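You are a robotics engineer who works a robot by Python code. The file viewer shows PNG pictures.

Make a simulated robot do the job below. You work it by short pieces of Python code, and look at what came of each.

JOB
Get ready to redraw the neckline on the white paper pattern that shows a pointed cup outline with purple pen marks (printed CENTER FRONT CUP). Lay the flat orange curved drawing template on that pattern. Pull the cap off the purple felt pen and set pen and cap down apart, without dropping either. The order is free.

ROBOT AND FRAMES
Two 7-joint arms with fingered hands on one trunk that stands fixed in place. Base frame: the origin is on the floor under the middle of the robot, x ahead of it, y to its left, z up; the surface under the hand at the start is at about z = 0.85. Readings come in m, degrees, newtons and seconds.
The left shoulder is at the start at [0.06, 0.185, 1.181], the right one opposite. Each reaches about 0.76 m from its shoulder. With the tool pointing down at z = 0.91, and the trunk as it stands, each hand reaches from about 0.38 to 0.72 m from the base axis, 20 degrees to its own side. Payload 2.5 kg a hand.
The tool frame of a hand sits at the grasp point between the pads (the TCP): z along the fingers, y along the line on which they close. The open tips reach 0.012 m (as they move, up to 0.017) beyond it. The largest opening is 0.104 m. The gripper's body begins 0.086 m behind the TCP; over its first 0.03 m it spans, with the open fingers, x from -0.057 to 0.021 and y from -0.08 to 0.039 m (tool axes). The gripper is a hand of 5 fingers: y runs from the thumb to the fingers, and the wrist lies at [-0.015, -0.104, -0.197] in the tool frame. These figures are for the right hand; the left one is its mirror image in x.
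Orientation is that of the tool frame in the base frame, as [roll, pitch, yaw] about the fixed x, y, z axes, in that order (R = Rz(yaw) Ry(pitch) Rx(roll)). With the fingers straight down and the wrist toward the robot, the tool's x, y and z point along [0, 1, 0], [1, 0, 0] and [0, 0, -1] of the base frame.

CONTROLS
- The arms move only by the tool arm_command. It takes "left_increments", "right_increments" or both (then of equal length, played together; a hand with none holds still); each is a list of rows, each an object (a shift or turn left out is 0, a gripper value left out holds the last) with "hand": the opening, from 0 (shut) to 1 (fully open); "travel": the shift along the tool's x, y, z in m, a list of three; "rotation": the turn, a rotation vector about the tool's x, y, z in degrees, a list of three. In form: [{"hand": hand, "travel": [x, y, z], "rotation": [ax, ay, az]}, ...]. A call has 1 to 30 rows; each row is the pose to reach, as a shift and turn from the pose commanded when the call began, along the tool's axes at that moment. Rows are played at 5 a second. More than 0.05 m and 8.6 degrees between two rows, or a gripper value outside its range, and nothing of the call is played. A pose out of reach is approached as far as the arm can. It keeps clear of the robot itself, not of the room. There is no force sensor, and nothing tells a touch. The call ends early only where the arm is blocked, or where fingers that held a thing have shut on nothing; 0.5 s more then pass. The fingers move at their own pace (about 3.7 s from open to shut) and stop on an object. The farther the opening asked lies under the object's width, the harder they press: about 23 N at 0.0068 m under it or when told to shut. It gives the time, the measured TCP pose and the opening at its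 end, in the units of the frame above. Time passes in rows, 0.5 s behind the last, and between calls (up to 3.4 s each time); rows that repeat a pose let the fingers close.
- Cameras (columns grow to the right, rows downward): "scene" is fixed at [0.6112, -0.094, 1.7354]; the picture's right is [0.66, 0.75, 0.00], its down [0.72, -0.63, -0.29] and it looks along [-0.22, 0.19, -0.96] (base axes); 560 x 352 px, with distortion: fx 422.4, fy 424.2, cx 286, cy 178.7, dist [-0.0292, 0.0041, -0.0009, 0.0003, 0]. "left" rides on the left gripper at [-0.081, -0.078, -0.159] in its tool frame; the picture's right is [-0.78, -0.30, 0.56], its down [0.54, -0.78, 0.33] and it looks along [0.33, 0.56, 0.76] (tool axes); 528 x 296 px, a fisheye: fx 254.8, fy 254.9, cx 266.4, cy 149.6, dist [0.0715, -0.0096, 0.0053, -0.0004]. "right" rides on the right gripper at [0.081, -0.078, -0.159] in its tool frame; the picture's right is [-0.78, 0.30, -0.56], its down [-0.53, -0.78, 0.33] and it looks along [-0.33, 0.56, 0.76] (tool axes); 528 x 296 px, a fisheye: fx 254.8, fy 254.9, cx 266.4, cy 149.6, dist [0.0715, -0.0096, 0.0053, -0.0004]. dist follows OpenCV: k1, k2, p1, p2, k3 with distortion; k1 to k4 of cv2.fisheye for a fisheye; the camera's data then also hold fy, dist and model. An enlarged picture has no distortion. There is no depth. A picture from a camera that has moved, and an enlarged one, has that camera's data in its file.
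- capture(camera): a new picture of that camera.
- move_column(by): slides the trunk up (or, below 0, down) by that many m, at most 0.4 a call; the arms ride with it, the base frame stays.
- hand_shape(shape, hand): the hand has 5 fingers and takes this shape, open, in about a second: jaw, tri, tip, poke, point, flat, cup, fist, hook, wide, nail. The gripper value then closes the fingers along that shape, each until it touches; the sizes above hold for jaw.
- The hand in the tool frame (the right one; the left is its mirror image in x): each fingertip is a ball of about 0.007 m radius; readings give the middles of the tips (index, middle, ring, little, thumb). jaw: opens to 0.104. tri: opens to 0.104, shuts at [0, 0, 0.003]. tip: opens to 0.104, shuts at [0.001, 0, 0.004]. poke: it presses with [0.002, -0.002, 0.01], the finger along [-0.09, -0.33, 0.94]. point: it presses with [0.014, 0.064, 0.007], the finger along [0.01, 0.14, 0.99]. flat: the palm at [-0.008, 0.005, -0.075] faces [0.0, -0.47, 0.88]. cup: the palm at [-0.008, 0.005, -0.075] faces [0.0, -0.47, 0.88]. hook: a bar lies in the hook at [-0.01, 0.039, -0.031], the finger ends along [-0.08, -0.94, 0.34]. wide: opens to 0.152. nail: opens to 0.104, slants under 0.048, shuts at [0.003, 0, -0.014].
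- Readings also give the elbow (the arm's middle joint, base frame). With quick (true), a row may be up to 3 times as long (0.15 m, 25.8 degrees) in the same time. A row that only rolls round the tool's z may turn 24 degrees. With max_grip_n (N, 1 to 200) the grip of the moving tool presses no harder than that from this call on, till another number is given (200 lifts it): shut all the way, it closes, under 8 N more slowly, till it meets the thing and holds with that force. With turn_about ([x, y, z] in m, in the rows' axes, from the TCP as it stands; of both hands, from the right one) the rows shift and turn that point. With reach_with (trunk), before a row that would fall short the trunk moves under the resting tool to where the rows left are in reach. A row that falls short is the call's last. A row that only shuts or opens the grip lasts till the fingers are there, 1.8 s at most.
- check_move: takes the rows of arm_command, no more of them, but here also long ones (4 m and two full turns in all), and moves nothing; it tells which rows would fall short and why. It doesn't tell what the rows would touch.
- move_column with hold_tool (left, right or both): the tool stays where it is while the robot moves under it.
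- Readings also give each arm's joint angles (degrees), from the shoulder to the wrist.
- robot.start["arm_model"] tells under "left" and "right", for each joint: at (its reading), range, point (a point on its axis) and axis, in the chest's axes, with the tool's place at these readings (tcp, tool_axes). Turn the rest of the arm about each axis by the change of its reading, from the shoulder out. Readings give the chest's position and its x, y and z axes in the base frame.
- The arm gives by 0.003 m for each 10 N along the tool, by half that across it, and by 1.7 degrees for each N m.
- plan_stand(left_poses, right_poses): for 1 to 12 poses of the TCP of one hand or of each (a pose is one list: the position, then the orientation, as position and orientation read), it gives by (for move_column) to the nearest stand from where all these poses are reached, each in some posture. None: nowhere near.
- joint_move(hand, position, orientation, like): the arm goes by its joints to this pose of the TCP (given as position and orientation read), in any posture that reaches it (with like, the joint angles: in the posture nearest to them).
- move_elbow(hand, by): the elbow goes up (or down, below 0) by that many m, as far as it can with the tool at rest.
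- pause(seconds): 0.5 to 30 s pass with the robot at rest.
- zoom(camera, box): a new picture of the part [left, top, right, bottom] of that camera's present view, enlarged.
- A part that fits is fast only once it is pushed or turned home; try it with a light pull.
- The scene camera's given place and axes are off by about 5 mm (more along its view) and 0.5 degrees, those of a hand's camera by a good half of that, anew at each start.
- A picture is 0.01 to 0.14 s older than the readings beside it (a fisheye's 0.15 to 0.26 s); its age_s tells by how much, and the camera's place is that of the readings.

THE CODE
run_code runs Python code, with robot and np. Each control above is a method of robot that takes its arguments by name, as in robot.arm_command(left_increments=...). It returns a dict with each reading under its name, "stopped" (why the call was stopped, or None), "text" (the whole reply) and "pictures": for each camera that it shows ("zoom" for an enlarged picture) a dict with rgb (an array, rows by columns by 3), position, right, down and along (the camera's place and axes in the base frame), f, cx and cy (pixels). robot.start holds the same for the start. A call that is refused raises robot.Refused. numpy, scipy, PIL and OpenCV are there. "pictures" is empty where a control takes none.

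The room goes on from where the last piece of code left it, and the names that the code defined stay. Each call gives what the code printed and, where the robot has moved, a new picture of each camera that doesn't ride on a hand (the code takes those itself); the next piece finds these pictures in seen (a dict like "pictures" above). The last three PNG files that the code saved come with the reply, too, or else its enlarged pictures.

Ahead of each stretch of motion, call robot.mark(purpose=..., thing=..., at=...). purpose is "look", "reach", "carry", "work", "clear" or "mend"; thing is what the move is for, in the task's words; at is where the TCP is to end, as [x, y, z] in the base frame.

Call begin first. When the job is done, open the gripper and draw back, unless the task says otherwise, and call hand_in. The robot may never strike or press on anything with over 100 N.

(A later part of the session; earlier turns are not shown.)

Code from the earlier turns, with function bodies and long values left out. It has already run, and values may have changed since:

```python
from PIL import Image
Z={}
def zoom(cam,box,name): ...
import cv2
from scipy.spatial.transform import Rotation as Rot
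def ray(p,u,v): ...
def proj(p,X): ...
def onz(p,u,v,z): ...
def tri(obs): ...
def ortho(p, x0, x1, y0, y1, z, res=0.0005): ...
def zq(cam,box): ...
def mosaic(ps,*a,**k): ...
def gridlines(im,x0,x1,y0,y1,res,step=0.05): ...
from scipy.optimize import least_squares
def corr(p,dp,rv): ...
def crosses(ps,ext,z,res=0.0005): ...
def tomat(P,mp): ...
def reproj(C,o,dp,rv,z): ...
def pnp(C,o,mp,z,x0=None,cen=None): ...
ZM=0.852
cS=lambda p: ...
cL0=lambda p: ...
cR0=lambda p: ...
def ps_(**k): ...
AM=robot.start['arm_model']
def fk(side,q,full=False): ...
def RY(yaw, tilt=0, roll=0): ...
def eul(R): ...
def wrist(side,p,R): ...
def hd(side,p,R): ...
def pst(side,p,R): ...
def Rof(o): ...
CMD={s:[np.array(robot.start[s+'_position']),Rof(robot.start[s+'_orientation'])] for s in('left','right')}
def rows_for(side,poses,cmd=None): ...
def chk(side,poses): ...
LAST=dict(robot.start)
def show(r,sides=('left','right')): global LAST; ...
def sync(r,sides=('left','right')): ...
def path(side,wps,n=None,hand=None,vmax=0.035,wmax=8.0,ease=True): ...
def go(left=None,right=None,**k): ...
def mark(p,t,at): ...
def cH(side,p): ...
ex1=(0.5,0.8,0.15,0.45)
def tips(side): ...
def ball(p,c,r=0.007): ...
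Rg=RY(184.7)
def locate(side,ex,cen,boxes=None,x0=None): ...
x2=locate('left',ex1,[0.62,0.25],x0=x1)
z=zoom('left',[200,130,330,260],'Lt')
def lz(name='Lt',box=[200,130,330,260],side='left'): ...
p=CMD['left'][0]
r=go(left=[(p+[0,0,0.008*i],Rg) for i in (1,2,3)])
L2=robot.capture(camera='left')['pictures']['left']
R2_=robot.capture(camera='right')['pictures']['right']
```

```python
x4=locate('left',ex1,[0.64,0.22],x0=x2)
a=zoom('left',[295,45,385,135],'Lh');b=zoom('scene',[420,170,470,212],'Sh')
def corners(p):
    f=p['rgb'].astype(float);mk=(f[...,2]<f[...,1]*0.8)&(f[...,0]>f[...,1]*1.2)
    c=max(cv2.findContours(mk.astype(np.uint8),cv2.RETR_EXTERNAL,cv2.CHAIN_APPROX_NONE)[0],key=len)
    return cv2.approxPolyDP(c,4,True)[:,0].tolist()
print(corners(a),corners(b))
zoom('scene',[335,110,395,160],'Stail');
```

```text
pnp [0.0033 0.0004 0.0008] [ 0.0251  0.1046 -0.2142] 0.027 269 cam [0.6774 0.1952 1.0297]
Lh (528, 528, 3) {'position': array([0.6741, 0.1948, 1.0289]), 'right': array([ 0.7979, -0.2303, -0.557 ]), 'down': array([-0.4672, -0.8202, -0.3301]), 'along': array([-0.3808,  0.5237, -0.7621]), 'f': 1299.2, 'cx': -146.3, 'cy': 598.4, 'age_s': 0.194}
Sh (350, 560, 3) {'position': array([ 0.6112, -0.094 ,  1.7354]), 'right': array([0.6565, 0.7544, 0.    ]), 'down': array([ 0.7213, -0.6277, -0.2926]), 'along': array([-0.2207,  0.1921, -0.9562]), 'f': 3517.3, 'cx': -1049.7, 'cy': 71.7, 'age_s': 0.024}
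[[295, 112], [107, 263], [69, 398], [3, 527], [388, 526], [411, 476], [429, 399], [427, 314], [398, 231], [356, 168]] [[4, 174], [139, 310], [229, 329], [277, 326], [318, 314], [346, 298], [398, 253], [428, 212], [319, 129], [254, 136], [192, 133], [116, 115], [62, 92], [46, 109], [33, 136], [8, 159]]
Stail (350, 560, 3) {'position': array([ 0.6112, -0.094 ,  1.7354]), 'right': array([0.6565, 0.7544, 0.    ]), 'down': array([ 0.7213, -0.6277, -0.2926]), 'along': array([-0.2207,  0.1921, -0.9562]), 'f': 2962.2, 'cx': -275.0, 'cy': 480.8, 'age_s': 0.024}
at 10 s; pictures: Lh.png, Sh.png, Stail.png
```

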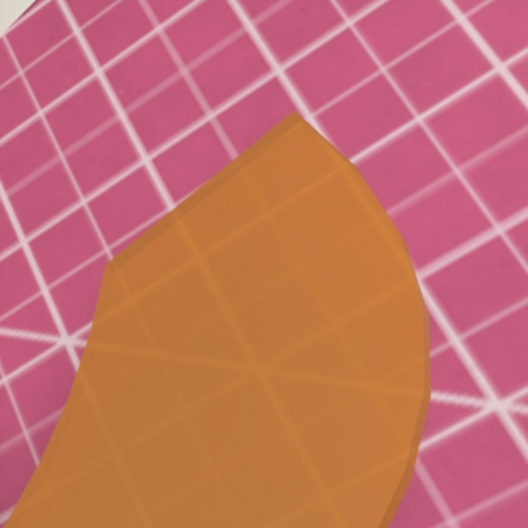

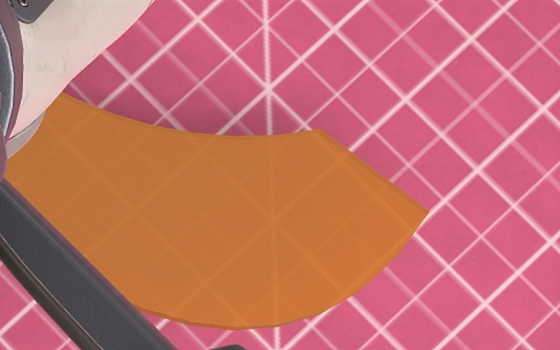

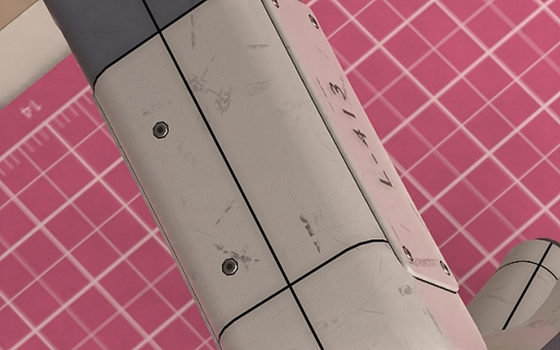

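```python
ac=corr(a,x4[:3],x4[3:])
print(tri([(ac,296,112),(cS(b),428,212)]),tri([(ac,107,263),(cS(b),319,129)]))
zc=corr(Z['Lt'],x4[:3],x4[3:])
print(onz(zc,447/2,303/2,ZM+0.007+0.0205),onz(zc,572/2,730/2,ZM+0.007+0.0205))
zoom('left',[130,190,230,296],'Ltail');zoom('right',[0,0,60,120],'Rt');
```

```text
(array([0.6904, 0.3388, 0.8718]), array([0.0002, 0.0002])) (array([0.6571, 0.3332, 0.8733]), array([0.0004, 0.0004]))
[0.5876 0.2889 0.8795] [0.5898 0.2432 0.8795]
Ltail (528, 528, 3) {'position': array([0.6741, 0.1948, 1.0289]), 'right': array([ 0.7979, -0.2303, -0.557 ]), 'down': array([-0.4672, -0.8202, -0.3301]), 'along': array([-0.3808,  0.5237, -0.7621]), 'f': 997.3, 'cx': 656.4, 'cy': -160.1, 'age_s': 0.194}
Rt (528, 528, 3) {'position': array([ 0.441 , -0.0314,  1.1561]), 'right': array([ 0.2965, -0.7759,  0.5568]), 'down': array([-0.7764, -0.5354, -0.3326]), 'along': array([ 0.5562, -0.3337, -0.7611]), 'f': 629.6, 'cx': 1125.6, 'cy': 617.3, 'age_s': 0.2}
at 10 s; pictures: Ltail.png, Rt.png
```

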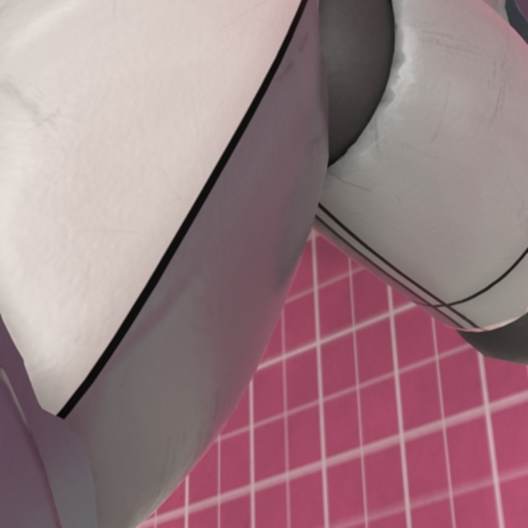

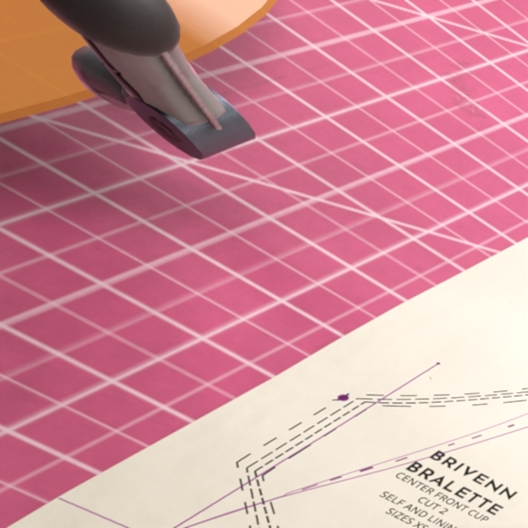

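```python
Rp=RY(172.7)
pl=path('left',[([0.585,0.245,0.877],RY(183.3)),([0.576,0.122,0.875],RY(173.5)),([0.575,0.106,0.862],Rp)],vmax=0.018)+[([0.575,0.106,0.855],Rp),([0.575,0.106,0.850],Rp)]
t=chk('left',pl);print(len(pl),t)
if t.startswith('every row'):
    r=go(left=pl)
    x5=locate('left',(0.45,0.8,0.0,0.35),[0.66,0.2],x0=x4)
    lz()
    L2=robot.capture(camera='left')['pictures']['left'];Image.fromarray(L2['rgb']).resize((1056,592),Image.LANCZOS).save('l1.png')
    R2_=robot.capture(camera='right')['pictures']['right'];Image.fromarray(R2_['rgb']).resize((1056,592),Image.LANCZOS).save('r1.png')
```

```text
12 every row is in reach
left fingertips at the last pose, as now bent (base frame): [[0.58, 0.127, 0.863], [0.566, 0.104, 0.905], [0.55, 0.104, 0.911], [0.537, 0.104, 0.917], [0.574, 0.081, 0.865]]
t 13.0 stopped None chest [0.0003, -0.0001, 1.071]
left [0.5763, 0.1046, 0.8493] [-180.0, 0.0, 172.9] w 0.0309 err [ 0.0013 -0.0014 -0.0007] q [85.3, -5.0, -83.2, 31.7, 48.0, -106.9, 114.3] elbow [0.327, 0.1455, 1.0511]
   tips [[-0.0022, 0.0227, -0.014], [0.0093, -0.0027, -0.0532], [0.0248, -0.0053, -0.0618], [0.0377, -0.0067, -0.0666], [-0.0021, -0.0242, -0.0153]]
pnp [0.0024 0.0004 0.0045] [ 0.0221  0.1778 -0.1359] 0.022 195 cam [0.6494 0.0177 1.0142]
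at 13 s; pictures: scene, Lt.png, l1.png, r1.png
```

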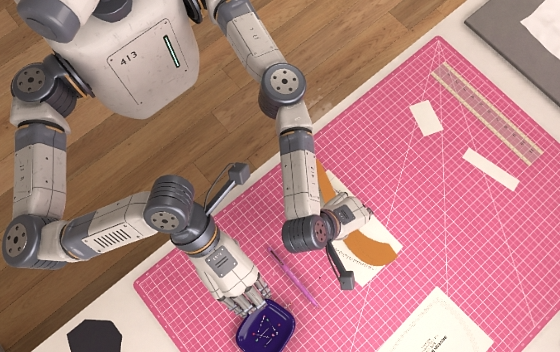

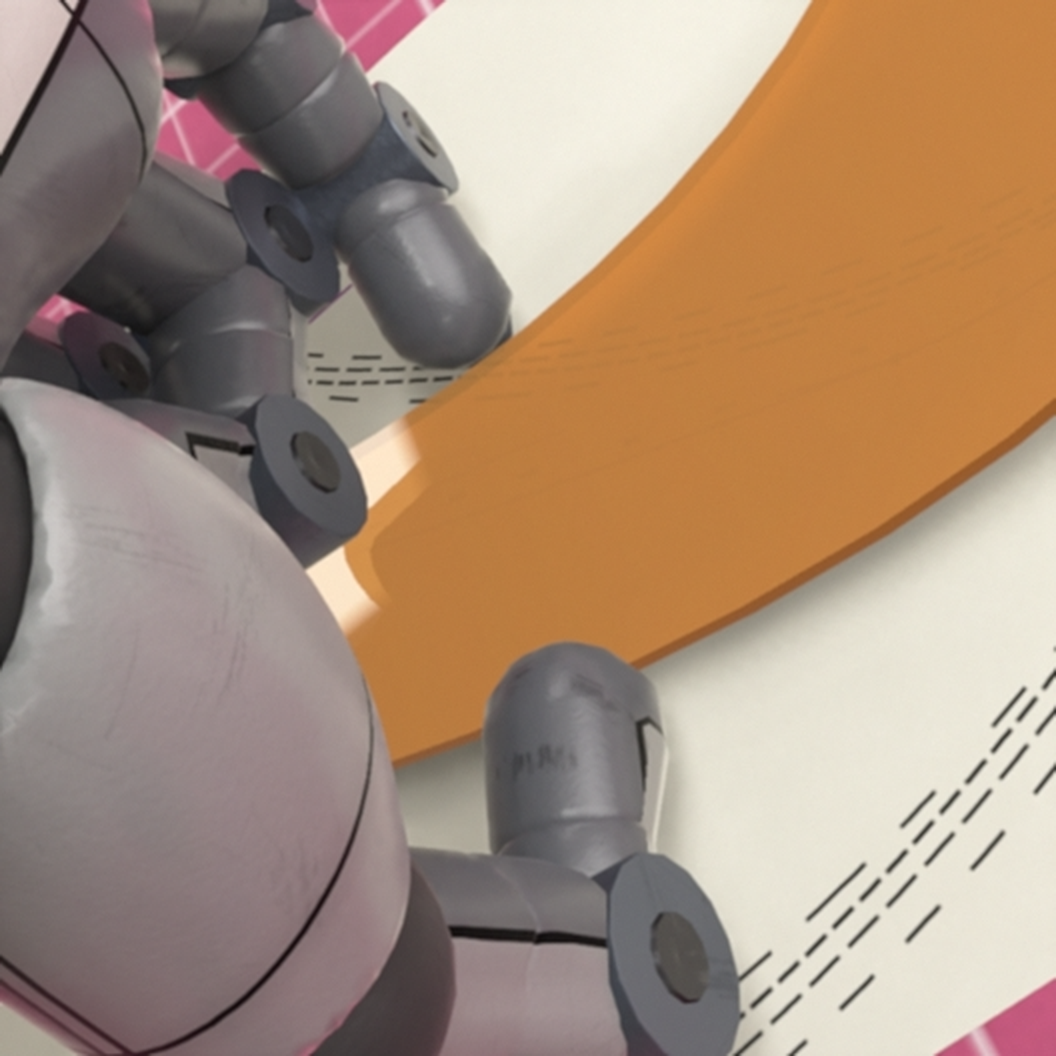

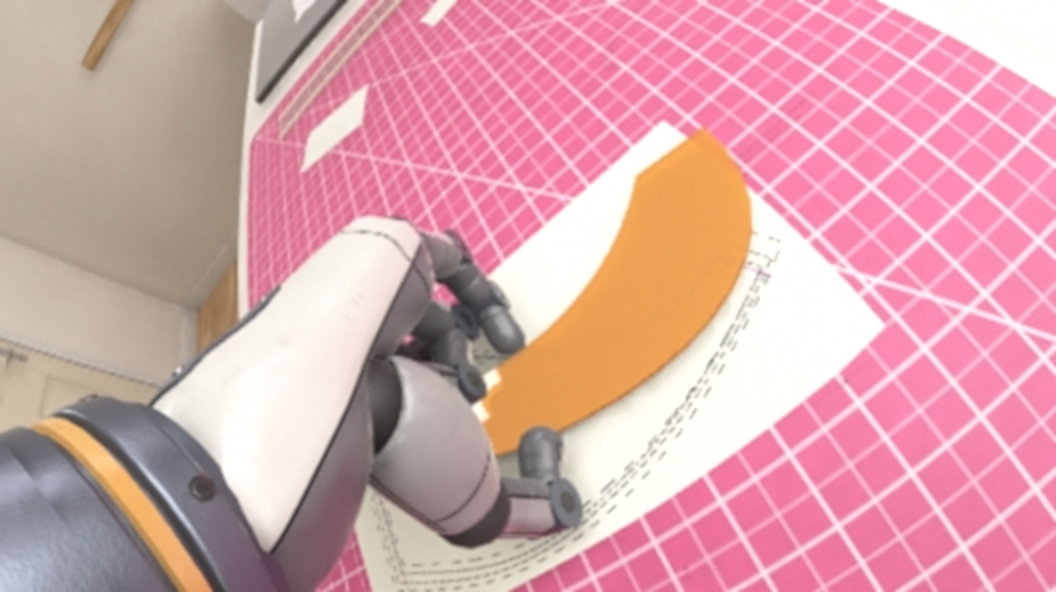

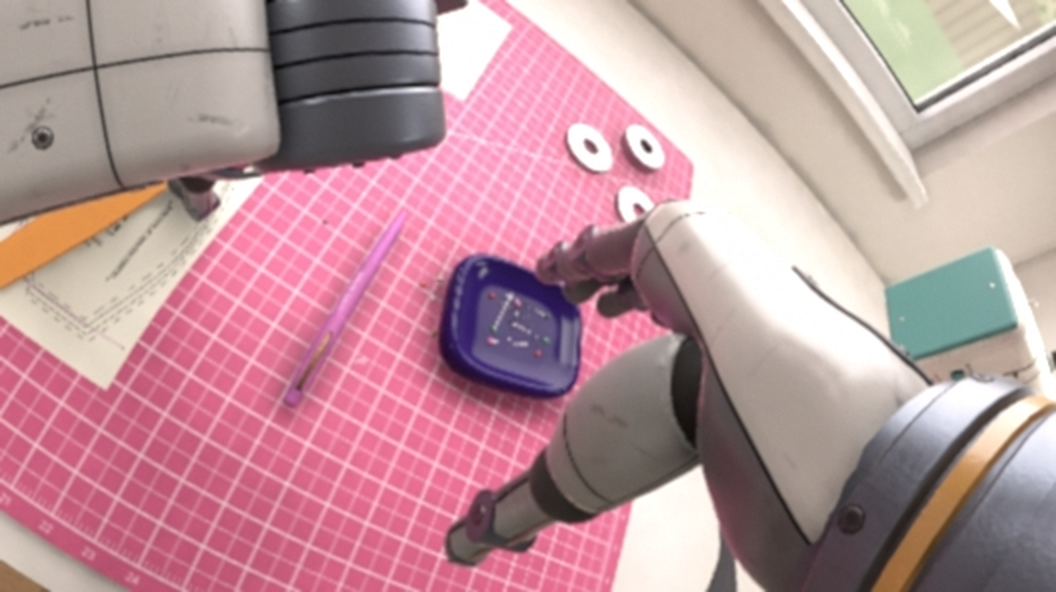

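```python
r=go(left=[([0.574,0.106,0.846],Rp)])
mark('clear','orange curved drawing template',[0.574,0.106,0.88])
r=go(left=[([0.574,0.106,0.846],Rp,0.046/0.104)])
x5=locate('left',(0.45,0.8,0.0,0.35),[0.66,0.2],x0=x5)
lz();
```

```text
t 13.6 stopped None chest [-0.0, -0.0001, 1.0711]
left [0.5737, 0.1042, 0.8468] [179.9, 0.1, 172.9] w 0.031 err [-0.0003 -0.0018  0.0008] q [84.8, -4.5, -83.1, 32.9, 47.8, -107.1, 115.0] elbow [0.3257, 0.1442, 1.0484]
   tips [[-0.0022, 0.0227, -0.014], [0.0093, -0.0027, -0.0532], [0.0248, -0.0053, -0.0618], [0.0377, -0.0067, -0.0666], [-0.0021, -0.0242, -0.0153]]
t 14.8 stopped None chest [-0.0, 0.0, 1.071]
left [0.5737, 0.1061, 0.847] [-180.0, 0.1, 172.9] w 0.0475 err [-0.0003  0.0001  0.001 ] q [84.8, -4.3, -83.0, 33.0, 47.9, -107.1, 114.9] elbow [0.3257, 0.1466, 1.047]
   tips [[-0.001, 0.032, -0.0138], [0.009, -0.0041, -0.0471], [0.0248, -0.0065, -0.0565], [0.0375, -0.0079, -0.0621], [-0.0007, -0.0315, -0.0145]]
pnp [ 0.0029 -0.0004  0.0017] [ 0.1042  0.1496 -0.301 ] 0.027 188 cam [0.6482 0.0183 1.0089]
at 15 s; pictures: scene, Lt.png
```

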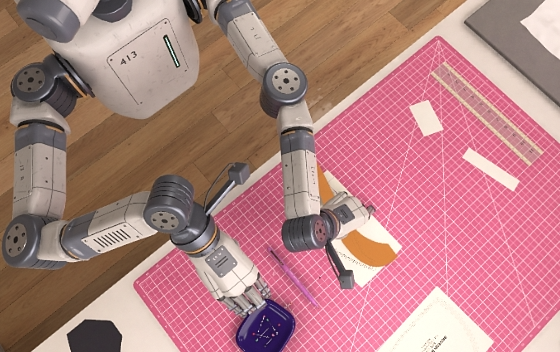

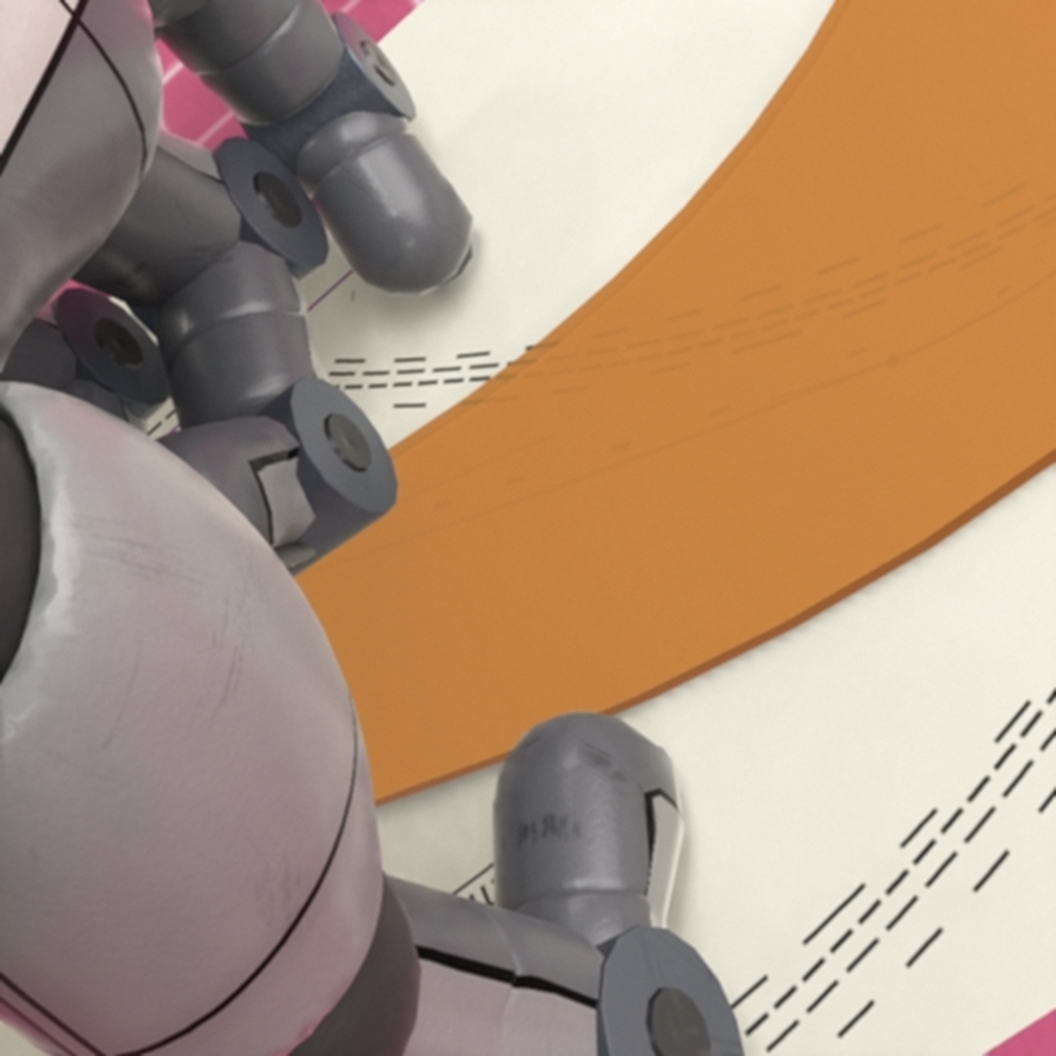

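```python
def tool_pt(side,p,u,v,xplane):
    R=Rof(LAST[side+'_orientation']);o,d=ray(cH(side,p),u,v);o=R.T@(o-LAST[side+'_position']);d=R.T@d
    return o+d*(xplane-o[0])/d[0]
for nm,u,v,xp in(('idx tip',407,230,-0.001),('idx dip',378,62,-0.011),('th tip',588,800,-0.001),('th ip',678,1025,-0.010),('mid pip',280,197,0.002),('mid dip',347,440,0.001),('ring pip',122,345,0.02)):
    print(nm,tool_pt('left',Z['Lt'],u/2,v/2,xp))
CAPS={'th1':([0.002,-0.016,-0.014],[0.001,-0.035,-0.022],0.009),'th2':([0.001,-0.035,-0.022],[0,-0.036,-0.06],0.011),'th3':([0,-0.034,-0.065],[0,-0.034,-0.10],0.02),
'i1':([0.002,0.016,-0.014],[0.003,0.031,-0.024],0.009),'i2':([0.003,0.031,-0.024],[0.005,0.04,-0.045],0.011),'i3':([0.005,0.04,-0.045],[0.011,0.025,-0.085],0.013),
'm':([-0.01,0.035,-0.04],[-0.01,0.005,-0.035],0.011),'r':([-0.028,0.033,-0.045],[-0.026,0.003,-0.042],0.011),'l':([-0.045,0.025,-0.055],[-0.04,0.0,-0.052],0.011),
'kn':([0.008,0.022,-0.088],[-0.043,0.02,-0.088],0.017),'p1':([0.004,0.01,-0.095],[0.002,-0.045,-0.125],0.02),'p2':([-0.04,0.01,-0.095],[-0.035,-0.045,-0.125],0.02),
'fl':([-0.015,-0.06,-0.139],[-0.015,-0.104,-0.197],0.04),'wr':([-0.015,-0.104,-0.197],[-0.015,-0.104,-0.197],0.058),
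'stalk':([0.02,-0.075,-0.155],[0.081,-0.082,-0.165],0.008),'cam':([0.085,-0.085,-0.168],[0.085,-0.085,-0.168],0.023)}
def ik(side,p,R,q0):
    ch=np.array(LAST['chest position']);rg=np.array(AM[side]['range']);q0=np.clip(q0,rg[:,0]+0.01,rg[:,1]-0.01)
    def f(q):
        T,A=fk(side,q);return np.r_[(T+ch-p)*1000,Rot.from_matrix(A.T@R).as_rotvec(degrees=True)*3,(q-q0)*0.03]
    s=least_squares(f,q0,bounds=(rg[:,0],rg[:,1]));return s.x,np.abs(s.fun[:6]).max()
def cloud(side,p,R,q=None):
    m=np.array([-1 if side=='left' else 1,1,1]);P=[];r=[];n=[]
    for k,(a,b,rad) in CAPS.items():
        for t in np.linspace(0,1,7): P.append(p+R@(m*(np.array(a)*(1-t)+np.array(b)*t)));r.append(rad);n.append(k)
    if q is not None:
        J=fk(side,q,True)[2];ch=np.array(LAST['chest position'])
        for t in np.linspace(0,1,12): P.append(ch+J[3]*(1-t)+J[5]*t);r.append(0.045);n.append('fore')
    return np.array(P),np.array(r),n
def clear(l,r,ql=None,qr=None):
    A,ra,na=cloud('left',np.array(l[0]),l[1],ql);B,rb,nb=cloud('right',np.array(r[0]),r[1],qr)
    D=np.linalg.norm(A[:,None]-B[None],axis=2)-ra[:,None]-rb[None];i,j=np.unravel_index(D.argmin(),D.shape)
    hl=A[:,2]-ra-ZM
    return round(D[i,j],3),na[i],nb[j],'lowL',round(hl.min(),3),na[hl.argmin()]
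def tcp(side,pinch,R): return np.array(pinch)-R@np.array([-0.003 if side=='left' else 0.003,-0.0005,-0.0143])
RR=RY(179.5,-10)
for tl in(35,40,45,50):
    RL=RY(-0.5,tl);l=(tcp('left',[0.533,-0.0437,0.87],RL),RL);rr=(tcp('right',[0.592,-0.0443,0.871],RR),RR)
    print(tl,clear(l,rr),hd('right',*rr),hd('left',*l))
RL=RY(-0.5,45)
lw=tcp('left',[0.485,-0.044,0.905],RL);rw=tcp('right',[0.590,-0.0443,0.885],RR)
pl=[([0.574,0.1045,0.858],Rp,None)]
sv=CMD['left'];CMD['left']=[np.array(pl[0][0]),Rp]
pl+=path('left',[([0.568,0.108,0.885],RY(165)),([0.52,0.085,0.92],RY(85,15)),(lw,RL)],hand=0.028/0.104);CMD['left']=sv
pr=path('right',[([0.56,-0.075,0.95],RY(145,-6)),(rw,RR)],n=len(pl),hand=0.022/0.104)
ql=np.array(LAST['left_joint angles']);qr=np.array(LAST['right_joint angles'])
for l,rr in zip(pl,pr):
    ql,el=ik('left',np.array(l[0]),l[1],ql);qr,er=ik('right',np.array(rr[0]),rr[1],qr)
    print(clear(l,rr,ql,qr),ql.round(),qr.round(),round(el,1),round(er,1))
print(robot.check_move(left_increments=rows_for('left',pl),right_increments=rows_for('right',pr))['text'])
```

```text
idx tip [-0.001   0.0308 -0.0152]
idx dip [-0.011   0.0402 -0.0283]
th tip [-0.001  -0.0305 -0.0156]
th ip [-0.01   -0.0525 -0.0291]
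mid pip [ 0.002   0.0305 -0.0319]
mid dip [ 0.001   0.002  -0.0335]
ring pip [ 0.02    0.0222 -0.0377]
35 (np.float64(0.005), 'l', 'th3', 'lowL', np.float64(0.009), 'th1') (0.5184, 1.054) (0.4035, 1.03)
40 (np.float64(0.01), 'l', 'th3', 'lowL', np.float64(0.009), 'th1') (0.5184, 1.054) (0.3906, 1.022)
45 (np.float64(0.015), 'l', 'th3', 'lowL', np.float64(0.009), 'th1') (0.5184, 1.054) (0.3784, 1.012)
50 (np.float64(0.02), 'l', 'th3', 'lowL', np.float64(0.01), 'th1') (0.5184, 1.054) (0.3671, 1.001)
(np.float64(0.033), 'wr', 'i3', 'lowL', np.float64(0.011), 'th1') [  86.   -4.  -83.   33.   48. -108.  114.] [  90.   35.  -65.   97. -118.   94. -128.] 0.0 0.0
(np.float64(0.031), 'wr', 'kn', 'lowL', np.float64(0.028), 'th1') [  87.    1.  -82.   43.   49. -111.  114.] [  90.   36.  -64.   96. -117.   92. -132.] 0.0 0.0
(np.float64(0.034), 'wr', 'kn', 'lowL', np.float64(0.042), 'th1') [  88.    6.  -82.   55.   49. -112.  110.] [  90.   36.  -64.   96. -116.   90. -137.] 0.0 0.0
(np.float64(0.035), 'wr', 'cam', 'lowL', np.float64(0.049), 'th1') [  89.    9.  -83.   63.   50. -111.  106.] [  89.   36.  -64.   95. -115.   88. -141.] 0.0 0.0
(np.float64(0.025), 'wr', 'cam', 'lowL', np.float64(0.055), 'th1') [  90.   12.  -84.   69.   50. -110.  101.] [  89.   36.  -64.   94. -114.   86. -146.] 0.0 0.0
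(np.float64(0.009), 'cam', 'i3', 'lowL', np.float64(0.059), 'th1') [  90.   15.  -84.   75.   50. -109.   96.] [  88.   36.  -63.   92. -113.   84. -150.] 0.0 0.0
(np.float64(0.003), 'cam', 'kn', 'lowL', np.float64(0.063), 'th1') [  91.   17.  -85.   81.   51. -107.   91.] [  87.   36.  -63.   91. -111.   83. -155.] 0.0 0.0
(np.float64(0.009), 'cam', 'p1', 'lowL', np.float64(0.066), 'th1') [  92.   20.  -85.   85.   51. -105.   85.] [  87.   35.  -63.   90. -110.   81. -160.] 0.0 0.0
(np.float64(0.02), 'cam', 'p1', 'lowL', np.float64(0.069), 'th1') [  92.   22.  -85.   89.   51. -102.   79.] [  86.   35.  -63.   88. -108.   79. -165.] 0.0 0.0
(np.float64(0.029), 'wr', 'cam', 'lowL', np.float64(0.07), 'th1') [ 93.  24. -85.  93.  52. -99.  73.] [  86.   34.  -63.   86. -107.   78. -171.] 0.0 0.0
(np.float64(0.031), 'cam', 'cam', 'lowL', np.float64(0.071), 'th1') [ 93.  26. -85.  96.  53. -95.  67.] [ 102.   37.  -89.   85.  -91.   62. -172.] 0.0 2.4
(np.float64(0.027), 'cam', 'cam', 'lowL', np.float64(0.072), 'th1') [ 93.  28. -85.  98.  54. -92.  60.] [ 105.   37.  -94.   87.  -90.   58. -172.] 0.0 10.0
(np.float64(0.035), 'cam', 'cam', 'lowL', np.float64(0.071), 'th1') [ 93.  30. -86. 101.  53. -88.  55.] [ 107.   37.  -98.   88.  -90.   54. -172.] 0.0 17.2
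(np.float64(0.052), 'cam', 'cam', 'lowL', np.float64(0.07), 'th1') [ 93.  31. -87. 105.  51. -85.  50.] [ 109.   36. -103.   89.  -90.   50. -172.] 0.0 24.0
(np.float64(0.054), 'i3', 'i3', 'lowL', np.float64(0.069), 'th1') [ 93.  33. -88. 109.  49. -81.  46.] [ 112.   35. -108.   91.  -90.   45. -172.] 0.0 29.9
(np.float64(0.047), 'i3', 'i3', 'lowL', np.float64(0.067), 'th1') [ 93.  34. -89. 111.  47. -77.  41.] [ 115.   34. -115.   92.  -90.   39. -172.] 0.0 34.8
(np.float64(0.043), 'i3', 'i3', 'lowL', np.float64(0.065), 'th1') [ 93.  34. -90. 113.  45. -72.  36.] [ 118.   32. -122.   93.  -90.   32. -172.] 0.0 38.3
(np.float64(0.039), 'r', 'i3', 'lowL', np.float64(0.063), 'th1') [ 93.  35. -91. 115.  44. -67.  31.] [ 121.   29. -130.   94.  -90.   24. -172.] 0.0 40.0
(np.float64(0.035), 'r', 'i3', 'lowL', np.float64(0.06), 'th1') [ 92.  35. -92. 115.  43. -62.  25.] [ 124.   25. -139.   95.  -90.   14. -172.] 0.0 46.3
(np.float64(0.031), 'l', 'kn', 'lowL', np.float64(0.057), 'th1') [ 92.  35. -94. 115.  43. -57.  19.] [ 126.   20. -147.   94.  -90.    4. -172.] 0.0 53.4
(np.float64(0.035), 'l', 'p1', 'lowL', np.float64(0.054), 'th1') [ 92.  34. -95. 115.  43. -51.  12.] [ 124.   20. -147.   93.  -95.    1. -172.] 0.0 57.6
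(np.float64(0.042), 'l', 'p1', 'lowL', np.float64(0.05), 'th1') [ 93.  33. -97. 113.  44. -46.   5.] [ 109.   14. -147.   51. -164.  -51. -103.] 0.0 32.0
(np.float64(0.037), 'kn', 'cam', 'lowL', np.float64(0.046), 'th1') [ 94.  32. -99. 112.  46. -41.  -1.] [ 106.   12. -147.   46. -164.  -54. -104.] 0.0 30.7
(np.float64(0.033), 'kn', 'cam', 'lowL', np.float64(0.044), 'th1') [  94.   32. -100.  111.   47.  -39.   -4.] [ 104.   11. -147.   43. -164.  -56. -105.] 0.0 30.1
right hand would fall short: row 12, 13, 14, 15, 16, 17, 18, 19, 20, 21, 22, 23, 24 (row 12: joint 7 at its end (1 is at the shoulder); short by 0.008 m and 5.0 degrees; another posture of the arm reaches the last pose; with reach_with the robot looks for a place from which the rows are in reach)
left fingertips at the last pose, as now bent (base frame): [[0.486, -0.077, 0.906], [0.47, -0.041, 0.936], [0.475, -0.038, 0.954], [0.48, -0.037, 0.967], [0.486, -0.014, 0.907]]
right fingertips at the last pose, as now bent (base frame): [[0.59, 0.014, 0.866], [0.607, 0.014, 0.868], [0.623, 0.014, 0.875], [0.634, 0.012, 0.896], [0.594, -0.104, 0.868]]
at 15 s; pictures: scene
```

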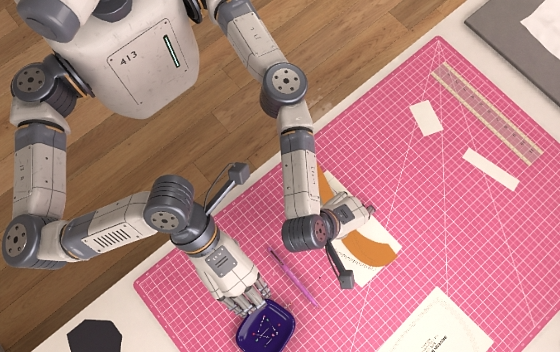

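```python
CAPS['th1']=([0.002,-0.016,-0.014],[0.001,-0.038,-0.028],0.008);CAPS['th2']=([0.001,-0.038,-0.028],[0,-0.036,-0.06],0.012)
CAPS['i1']=([0.002,0.016,-0.014],[0.003,0.027,-0.027],0.008);CAPS['i2']=([0.003,0.027,-0.027],[0.005,0.04,-0.048],0.012)
for psi,pin in((0,[0.588,-0.044]),(-10,[0.58,-0.04]),(-20,[0.565,-0.035]),(-30,[0.55,-0.035])):
  for tl,ro in((-45,0),(-55,0),(-50,-20),(-50,20)):
    RLb=RY(psi,15);ax=np.array([np.cos(np.radians(psi)),np.sin(np.radians(psi)),0])
    pb=np.r_[pin,0.875];l=(tcp('left',pb,RLb),RLb)
    RRc=RY(180+psi,tl,ro);pc=pb-0.056*ax;rr=(tcp('right',pc,RRc),RRc)
    t=chk('right',[(rr[0]-0.05*RRc[:,2],RRc),rr,(rr[0]-0.05*ax,RRc)])
    print(psi,tl,ro,clear(l,rr),hd('left',*l),t.split('\n')[0][:150])
```

```text
0 -45 0 (np.float64(0.006), 'th3', 'l', 'lowL', np.float64(0.015), 'th1') (0.5137, 1.056) every row is in reach
0 -55 0 (np.float64(0.016), 'p1', 'l', 'lowL', np.float64(0.015), 'th1') (0.5137, 1.056) every row is in reach
0 -50 -20 (np.float64(0.006), 'p1', 'l', 'lowL', np.float64(0.015), 'th1') (0.5137, 1.056) every row is in reach
0 -50 20 (np.float64(0.013), 'th3', 'l', 'lowL', np.float64(0.015), 'th1') (0.5137, 1.056) every row is in reach
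-10 -45 0 (np.float64(0.006), 'th3', 'l', 'lowL', np.float64(0.015), 'th1') (0.522, 1.056) every row is in reach
-10 -55 0 (np.float64(0.016), 'p1', 'l', 'lowL', np.float64(0.015), 'th1') (0.522, 1.056) every row is in reach
-10 -50 -20 (np.float64(0.006), 'p1', 'l', 'lowL', np.float64(0.015), 'th1') (0.522, 1.056) right hand would fall short: row 3 (row 3: joint 5, 7 at its end (1 is at the shoulder); short by 0.049 m and 2.0 degrees; another posture of the arm 
-10 -50 20 (np.float64(0.013), 'th3', 'l', 'lowL', np.float64(0.015), 'th1') (0.522, 1.056) right hand would fall short: row 1 (row 1: the arm would meet the other arm; short by 0.077 m and 56.0 degrees; another posture of the arm reaches the
-20 -45 0 (np.float64(0.006), 'th3', 'l', 'lowL', np.float64(0.015), 'th1') (0.5245, 1.056) right hand would fall short: row 1 (row 1: the arm would meet the other arm; short by 0.069 m and 40.0 degrees; another posture of the arm reaches the
-20 -55 0 (np.float64(0.016), 'p1', 'l', 'lowL', np.float64(0.015), 'th1') (0.5245, 1.056) right hand would fall short: row 1, 3 (row 1: the arm would meet the other arm; short by 0.07 m and 41.0 degrees; another posture of the arm reaches t
-20 -50 -20 (np.float64(0.006), 'p1', 'l', 'lowL', np.float64(0.015), 'th1') (0.5245, 1.056) right hand would fall short: row 1, 2, 3 (row 1: joint 5 at its end (1 is at the shoulder); short by 0.029 m and 16.0 degrees; another posture of the 
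-20 -50 20 (np.float64(0.013), 'th3', 'l', 'lowL', np.float64(0.015), 'th1') (0.5245, 1.056) right hand would fall short: row 1, 2, 3 (row 1: the arm would meet the other arm; short by 0.102 m and 62.0 degrees; another posture of the arm reach
-30 -45 0 (np.float64(0.006), 'th3', 'l', 'lowL', np.float64(0.015), 'th1') (0.5286, 1.056) right hand would fall short: row 1 (row 1: the arm would meet the other arm; short by 0.084 m and 40.0 degrees; another posture of the arm reaches the
-30 -55 0 (np.float64(0.016), 'p1', 'l', 'lowL', np.float64(0.015), 'th1') (0.5286, 1.056) right hand would fall short: row 1, 2, 3 (row 1: the arm would meet the other arm; short by 0.087 m and 43.0 degrees; another posture of the arm reach
-30 -50 -20 (np.float64(0.006), 'p1', 'l', 'lowL', np.float64(0.015), 'th1') (0.5286, 1.056) right hand would fall short: row 1, 2, 3 (row 1: joint 5 at its end (1 is at the shoulder); short by 0.021 m and 10.0 degrees; another posture of the 
-30 -50 20 (np.float64(0.013), 'th3', 'l', 'lowL', np.float64(0.015), 'th1') (0.5286, 1.056) right hand would fall short: row 1, 2, 3 (row 1: the arm would meet the other arm; short by 0.114 m and 60.0 degrees; another posture of the arm reach
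at 15 s; pictures: scene
```

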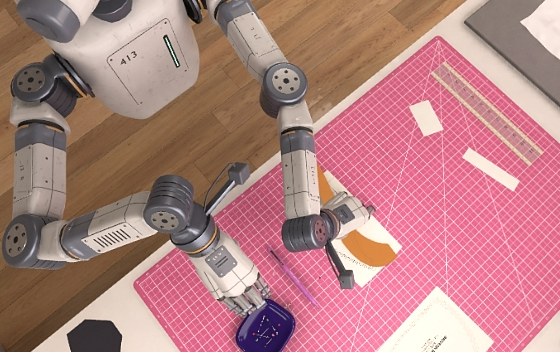

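```python
rng=np.random.default_rng(0)
def postures(side,p,R,N=70):
    rg=np.array(AM[side]['range']);out=[]
    for _ in range(N):
        q,e=ik(side,p,R,rng.uniform(rg[:,0],rg[:,1]))
        if e<0.5: out.append((fk(side,q,True)[2][3]+LAST['chest position'],q))
    out.sort(key=lambda a:(a[1][5]>0,a[0][2]))
    for el,q in out: print(el.round(2),q.round())
RRc=RY(180,-55);postures('right',tcp('right',[0.532,-0.044,0.872],RRc),RRc)
print()
postures('right',tcp('right',[0.475,-0.044,0.872],RRc),RRc)
```

```text
[ 0.19 -0.18  0.83] [ 24.  -0.  -8. 108.  34. -76. -92.]
[ 0.19 -0.22  0.84] [ 26.   9. -15. 108.  38. -70. -83.]
[ 0.2  -0.23  0.84] [ 26.  11. -16. 108.  39. -69. -82.]
[ 0.2  -0.27  0.86] [ 30.  21. -25. 108.  43. -62. -73.]
[ 0.21 -0.3   0.88] [ 35.  28. -35. 108.  45. -55. -65.]
[ 0.22 -0.33  0.91] [ 42.  35. -44. 108.  46. -49. -57.]
[ 0.22 -0.33  0.91] [ 42.  36. -45. 108.  46. -48. -56.]
[ 0.24 -0.35  0.95] [ 54.  42. -61. 108.  46. -40. -45.]
[ 0.25 -0.37  1.02] [ 76.  46. -89. 108.  39. -28. -23.]
[ 0.26 -0.37  1.04] [ 82.  46. -97. 108.  35. -26. -15.]
[ 0.27 -0.36  1.09] [  97.   43. -115.  108.   20.  -20.   10.]
[ 0.28 -0.32  1.16] [ 115.   31. -141.  108.  -21.  -21.   68.]
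[ 0.28 -0.3   1.17] [ 119.   27. -147.  108.  -30.  -23.   81.]
[ 0.19 -0.19  0.83] [  24.    2.   -9.  108. -145.   74.   90.]
[ 0.2  -0.25  0.85] [  28.   16.  -21.  108. -139.   65.  102.]
[ 0.18 -0.08  0.85] [  25.  -23.   10.  108. -159.   87.   67.]
[ 0.18 -0.08  0.85] [  25.  -23.   10.  108. -159.   87.   67.]
[ 0.2  -0.27  0.86] [  30.   20.  -25.  108. -138.   62.  107.]
[ 0.22 -0.32  0.9 ] [  40.   33.  -42.  108. -134.   50.  121.]
[ 0.22 -0.33  0.91] [  42.   35.  -44.  108. -134.   49.  123.]
[ 0.23 -0.34  0.93] [  46.   38.  -51.  108. -133.   45.  128.]
[ 0.24 -0.36  0.98] [  61.   45.  -70.  108. -135.   36.  142.]
[ 0.25 -0.36  0.99] [  64.   45.  -75.  108. -136.   34.  145.]
[ 0.25 -0.37  1.  ] [  70.   46.  -82.  108. -138.   31.  151.]
[ 0.25 -0.37  1.02] [  74.   46.  -87.  108. -140.   29.  155.]
[ 0.26 -0.37  1.04] [  83.   46.  -98.  108. -145.   25.  166.]
[ 0.27 -0.36  1.08] [  95.   44. -114.  108. -159.   21. -172.]
[ 0.27 -0.36  1.08] [  96.   44. -114.  108. -159.   21. -172.]
[ 0.27 -0.35  1.09] [  99.   42. -118.  108. -164.   20. -165.]
[ 0.27 -0.35  1.09] [  99.   42. -118.  108. -164.   20. -164.]
[ 0.27 -0.35  1.09] [  99.   42. -118.  108. -164.   20. -164.]
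[ 0.28 -0.32  1.15] [ 113.   34. -138.  108.  164.   20. -120.]
[ 0.28 -0.3   1.17] [ 119.   27. -147.  108.  150.   23.  -99.]

[ 0.14 -0.16  0.81] [ 14.  -4.  -6. 123.  30. -82. -92.]
[ 0.16 -0.24  0.83] [ 18.  14. -17. 123.  36. -72. -76.]
[ 0.14 -0.09  0.83] [  14.  -22.    4.  123.   22.  -90. -109.]
[ 0.18 -0.32  0.87] [ 28.  33. -34. 123.  39. -58. -57.]
[ 0.18 -0.33  0.88] [ 29.  34. -35. 123.  39. -57. -56.]
[ 0.19 -0.35  0.9 ] [ 34.  40. -42. 123.  39. -53. -49.]
[ 0.2  -0.35  0.9 ] [ 35.  40. -44. 123.  39. -52. -48.]
[ 0.21 -0.37  0.95] [ 49.  48. -61. 123.  36. -44. -34.]
[ 0.21 -0.38  0.96] [ 50.  49. -62. 123.  36. -43. -33.]
[ 0.21 -0.38  0.96] [ 51.  49. -63. 123.  36. -43. -32.]
[ 0.22 -0.38  0.97] [ 54.  50. -67. 123.  35. -42. -29.]
[ 0.22 -0.38  0.97] [ 55.  50. -68. 123.  34. -41. -28.]
[ 0.22 -0.38  0.99] [ 61.  51. -75. 123.  32. -39. -23.]
[ 0.23 -0.39  1.02] [ 72.  52. -88. 123.  28. -36. -13.]
[ 0.24 -0.39  1.03] [ 77.  52. -93. 123.  25. -34.  -8.]
[ 0.24 -0.38  1.05] [  86.   51. -104.  123.   20.  -32.    2.]
[ 0.26 -0.36  1.12] [ 107.   44. -129.  123.    0.  -29.   35.]
[ 0.26 -0.35  1.15] [-66. 141.  42. 123.  -9. -29.  49.]
[ 0.27 -0.34  1.15] [ 115.   38. -139.  123.  -11.  -30.   52.]
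[ 0.27 -0.33  1.17] [-61. 146.  35. 123. -17. -31.  63.]
[ 0.27 -0.32  1.17] [-60. 147.  34. 123. -19. -31.  65.]
[ 0.27 -0.32  1.18] [ 121.   32. -147.  123.  -20.  -32.   67.]
[ 0.14 -0.16  0.81] [  14.   -5.   -5.  123. -150.   83.   87.]
[ 0.15 -0.2   0.82] [  15.    4.  -11.  123. -147.   78.   95.]
[ 0.15 -0.21  0.82] [  16.    6.  -12.  123. -146.   77.   96.]
[ 0.14 -0.08  0.83] [  14.  -23.    5.  123. -159.   91.   70.]
[ 0.14 -0.08  0.83] [  14.  -23.    5.  123. -159.   91.   70.]
[ 0.17 -0.3   0.85] [  23.   26.  -27.  123. -141.   63.  115.]
[ 0.18 -0.3   0.86] [  24.   28.  -29.  123. -141.   62.  118.]
[ 0.2  -0.36  0.92] [  38.   43.  -48.  123. -142.   50.  136.]
[ 0.21 -0.37  0.94] [  46.   47.  -58.  123. -143.   45.  144.]
[ 0.21 -0.37  0.95] [  49.   48.  -61.  123. -144.   44.  146.]
[ 0.21 -0.38  0.95] [  50.   48.  -62.  123. -144.   44.  147.]
[ 0.22 -0.38  0.97] [  55.   50.  -68.  123. -146.   41.  151.]
[ 0.25 -0.38  1.07] [  91.   50. -109.  123. -164.   31. -172.]
[ 0.25 -0.38  1.07] [  91.   50. -109.  123. -164.   31. -172.]
[ 0.25 -0.38  1.07] [  91.   50. -109.  123. -163.   31. -172.]
[ 0.25 -0.38  1.07] [  91.   50. -109.  123. -163.   31. -172.]
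[ 0.25 -0.38  1.07] [  91.   50. -110.  123. -163.   31. -172.]
[ 0.25 -0.38  1.07] [  92.   50. -111.  123. -164.   31. -171.]
[ 0.25 -0.38  1.07] [  92.   50. -111.  123. -164.   31. -171.]
[ 0.27 -0.33  1.16] [ 118.   35. -144.  123.  164.   31. -120.]
[ 0.27 -0.33  1.17] [ 118.   35. -144.  123.  164.   31. -119.]
[ 0.27 -0.32  1.17] [ -60.  147.   34.  123.  161.   31. -114.]
at 15 s; pictures: none, as the robot has not moved
```

```python
def margin(side,p,R,q0):
    ch=np.array(LAST['chest position']);rg=np.array(AM[side]['range'])
    def f(q):
        T,A=fk(side,q);m=np.minimum(q-rg[:,0],rg[:,1]-q)
        return np.r_[(T+ch-p)*1000,Rot.from_matrix(A.T@R).as_rotvec(degrees=True)*3,0.3*np.exp(-m/15)]
    s=least_squares(f,q0);q=s.x
    return round(np.minimum(q-rg[:,0],rg[:,1]-q).min()),q.round(),round(np.abs(s.fun[:6]).max(),1)
qf=np.array([97,43,-115,108,-155,25,-160.])
for psi,pin in((0,[0.588,-0.044]),(-15,[0.565,-0.035]),(-30,[0.535,-0.04])):
  for tl,ro in ((-50,0),(-55,0),(-55,-15),(-55,15)):
    ax=np.array([np.cos(np.radians(psi)),np.sin(np.radians(psi)),0]);pb=np.r_[pin,0.872]
    RRc=RY(180+psi,tl,ro);p=tcp('right',pb-0.056*ax,RRc)
    print(psi,tl,ro,margin('right',p,RRc,qf),margin('right',p-0.055*ax,RRc,qf))
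print('joint path, flip to the barrel / to the cap')
q0=np.array(LAST['right_joint angles'])
for p,R,qs in((tcp('right',[0.57,-0.06,0.93],RY(180,-12)),RY(180,-12),[85,15,-75,45,60,-80,-20]),(tcp('right',[0.47,-0.06,0.93],RY(180,-52)),RY(180,-52),[75,50,-85,120,35,-36,-20])):
    q1,e=ik('right',p,R,np.array(qs,float));print(q1.round(),e)
    for t in np.linspace(0,1,9):
        T,A=fk('right',q0+(q1-q0)*t);print('  ',(T+LAST['chest position']).round(3),A[:,2].round(2))
```

```text
0 -50 0 (8, array([ 106.,   39., -125.,  106., -156.,   15., -163.]), np.float64(0.0)) (5, array([ 103.,   46., -121.,  120., -159.,   26., -164.]), np.float64(0.0))
0 -55 0 (2, array([  98.,   43., -117.,  108., -162.,   20., -167.]), np.float64(0.0)) (-1, array([  93.,   50., -112.,  122., -165.,   30., -169.]), np.float64(0.0))
0 -55 -15 (-2, array([  73.,   50.,  -92.,  106., -166.,   12., -172.]), np.float64(0.0)) (-5, array([  63.,   56.,  -84.,  120., -169.,   20., -175.]), np.float64(0.0))
0 -55 15 (9, array([ 116.,   28., -136.,  108., -155.,   24., -163.]), np.float64(0.0)) (7, array([ 115.,   34., -132.,  122., -157.,   36., -163.]), np.float64(0.0))
-15 -50 0 (6, array([  97.,   35., -113.,  114., -158.,   45., -156.]), np.float64(0.0)) (3, array([  93.,   35., -109.,  125., -161.,   58., -153.]), np.float64(0.0))
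-15 -55 0 (-1, array([  89.,   36., -107.,  116., -165.,   51., -160.]), np.float64(0.0)) (-5, array([  90.,   34., -109.,  127., -169.,   62., -154.]), np.float64(0.0))
-15 -55 -15 (-12, array([  51.,   41.,  -69.,  117., -176.,   43., -175.]), np.float64(0.0)) (-17, array([  41.,   39.,  -65.,  128., -181.,   53., -179.]), np.float64(0.0))
-15 -55 15 (16, array([ 113.,   20., -129.,  111., -148.,   48., -154.]), np.float64(0.0)) (15, array([ 112.,   18., -125.,  122., -149.,   60., -149.]), np.float64(0.0))
-30 -50 0 (9, array([ 108.,   19., -124.,  118., -155.,   65., -130.]), np.float64(0.0)) (13, array([ 112.,   10., -125.,  124., -151.,   73., -120.]), np.float64(0.0))
-30 -55 0 (6, array([ 111.,   14., -130.,  118., -158.,   68., -123.]), np.float64(0.0)) (11, array([ 113.,    5., -129.,  124., -153.,   77., -116.]), np.float64(0.0))
-30 -55 -15 (-9, array([ 119.,    2., -148.,  122., -173.,   73.,  -86.]), np.float64(0.0)) (-1, array([ 120.,   -7., -143.,  127., -165.,   82.,  -83.]), np.float64(0.0))
-30 -55 15 (24, array([ 110.,   12., -123.,  111., -139.,   68., -146.]), np.float64(0.0)) (26, array([ 109.,    6., -119.,  117., -138.,   78., -140.]), np.float64(0.0))
joint path, flip to the barrel / to the cap
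[ 79.  19. -53.  53.  89. -83. -65.] 0.017635297060696675
   [ 0.519 -0.112  0.996] [ 0.  0. -1.]
   [0.489 0.011 1.026] [-0.23  0.55 -0.8 ]
   [0.474 0.081 1.131] [-0.39  0.9  -0.22]
   [0.516 0.069 1.25 ] [-0.25  0.84  0.49]
   [ 0.611 -0.008  1.302] [0.2  0.43 0.88]
   [ 0.707 -0.094  1.245] [ 0.71 -0.06  0.7 ]
   [ 0.742 -0.134  1.109] [ 0.94 -0.33  0.07]
   [ 0.69  -0.111  0.975] [ 0.74 -0.26 -0.62]
   [ 0.576 -0.059  0.917] [ 0.21 -0.   -0.98]
[ 82.  56. -84. 126.  50. -40. -23.] 0.010600857411210026
   [ 0.519 -0.112  0.996] [ 0.  0. -1.]
   [ 0.469 -0.023  0.989] [-0.21  0.42 -0.88]
   [0.411 0.044 1.023] [-0.43  0.74 -0.51]
   [0.38  0.078 1.086] [-0.46  0.89  0.02]
   [0.394 0.079 1.144] [-0.2   0.85  0.5 ]
   [0.445 0.056 1.162] [0.29 0.67 0.68]
   [0.501 0.02  1.122] [0.77 0.43 0.47]
   [ 0.522 -0.02   1.032] [ 0.98  0.2  -0.05]
   [ 0.483 -0.059  0.924] [ 0.79 -0.   -0.62]
at 15 s; pictures: none, as the robot has not moved
```

```python
for gap in(0.052,0.064):
  for tr,tl,ror,rol in((15,-15,12,-15),(15,-15,10,-25),(15,-15,0,-30),(17,-15,15,-15),(15,-10,15,-20),(15,-15,-15,15)):
    Rr=RY(90,tr,ror);Rl=RY(90,tl,rol)
    rr=(tcp('right',[0.48,-0.10,0.872],Rr),Rr);l=(tcp('left',[0.48,-0.10+gap,0.872],Rl),Rl)
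    mr=margin('right',*rr,np.array(LAST['right_joint angles']));ml=margin('left',*l,np.array([80,20,-60,80,55,-90,60.]))
    print(gap,tr,tl,ror,rol,clear(l,rr,ml[1],mr[1]),mr[:2],ml[:2],hd('left',*l))
Rpk=RY(-0.5,15);ppk=tcp('right',[0.547,-0.0439,0.859],Rpk)
print(margin('right',ppk,Rpk,np.array(LAST['right_joint angles'])),hd('right',ppk,Rpk))
```

```text
0.052 15 -15 12 -15 (np.float64(0.028), 'cam', 'wr', 'lowL', np.float64(0.007), 'th1') (39, array([  91.,   48.,  -93.,  105., -106.,   64., -112.])) (32, array([ 85.,  23., -98., 112.,  28., -74., 105.])) (0.3229, 1.011)
0.052 15 -15 10 -25 (np.float64(0.037), 'i2', 'i2', 'lowL', np.float64(0.004), 'th2') (37, array([  90.,   49.,  -93.,  107., -109.,   63., -111.])) (28, array([ 76.,  24., -95., 116.,  10., -79., 104.])) (0.3044, 0.984)
0.052 15 -15 0 -30 (np.float64(0.035), 'cam', 'wr', 'lowL', np.float64(-0.008), 'fore') (29, array([  89.,   52.,  -95.,  115., -124.,   59., -102.])) (28, array([ 44.,  20., -67., 116., -10., -78.,  76.])) (0.2968, 0.969)
0.052 17 -15 15 -15 (np.float64(0.037), 'i2', 'i2', 'lowL', np.float64(0.007), 'th1') (42, array([  90.,   48.,  -92.,  102., -102.,   64., -115.])) (32, array([ 85.,  23., -98., 112.,  28., -74., 105.])) (0.3229, 1.011)
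0.052 15 -10 15 -20 (np.float64(0.036), 'i2', 'i2', 'lowL', np.float64(0.006), 'th1') (42, array([  92.,   47.,  -93.,  102., -102.,   65., -115.])) (31, array([  88.,   19., -103.,  113.,   24.,  -80.,  108.])) (0.3201, 1.003)
0.052 15 -15 -15 15 (np.float64(0.035), 'wr', 'cam', 'lowL', np.float64(0.007), 'i1') (13, array([  69.,   56.,  -80.,  125., -151.,   61.,  -96.])) (42, array([ 93.,  19., -95.,  91.,  74., -67.,  82.])) (0.4015, 1.065)
0.064 15 -15 12 -15 (np.float64(0.037), 'cam', 'wr', 'lowL', np.float64(0.007), 'th1') (39, array([  91.,   48.,  -93.,  105., -106.,   64., -112.])) (30, array([ 84.,  26., -97., 114.,  27., -73., 104.])) (0.3168, 1.011)
0.064 15 -15 10 -25 (np.float64(0.049), 'i2', 'i2', 'lowL', np.float64(0.004), 'th2') (37, array([  90.,   49.,  -93.,  107., -109.,   63., -111.])) (27, array([ 75.,  27., -94., 117.,   9., -78., 103.])) (0.2979, 0.984)
0.064 15 -15 0 -30 (np.float64(0.043), 'cam', 'wr', 'lowL', np.float64(-0.008), 'fore') (29, array([  89.,   52.,  -95.,  115., -124.,   59., -102.])) (26, array([ 43.,  22., -65., 118.,  -9., -77.,  75.])) (0.2902, 0.969)
0.064 17 -15 15 -15 (np.float64(0.046), 'cam', 'wr', 'lowL', np.float64(0.007), 'th1') (42, array([  90.,   48.,  -92.,  102., -102.,   64., -115.])) (30, array([ 84.,  26., -97., 114.,  27., -73., 104.])) (0.3168, 1.011)
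0.064 15 -10 15 -20 (np.float64(0.047), 'cam', 'wr', 'lowL', np.float64(0.006), 'th1') (42, array([  92.,   47.,  -93.,  102., -102.,   65., -115.])) (29, array([  87.,   22., -102.,  115.,   23.,  -79.,  107.])) (0.3134, 1.003)
0.064 15 -15 -15 15 (np.float64(0.043), 'wr', 'cam', 'lowL', np.float64(0.007), 'i1') (13, array([  69.,   56.,  -80.,  125., -151.,   61.,  -96.])) (45, array([ 93.,  22., -95.,  92.,  74., -67.,  81.])) (0.3966, 1.065)
(16, array([  99.,   -7., -118.,   54.,  -96.,   97.,  -27.]), np.float64(0.0)) (0.4891, 1.031)
at 15 s; pictures: none, as the robot has not moved
```

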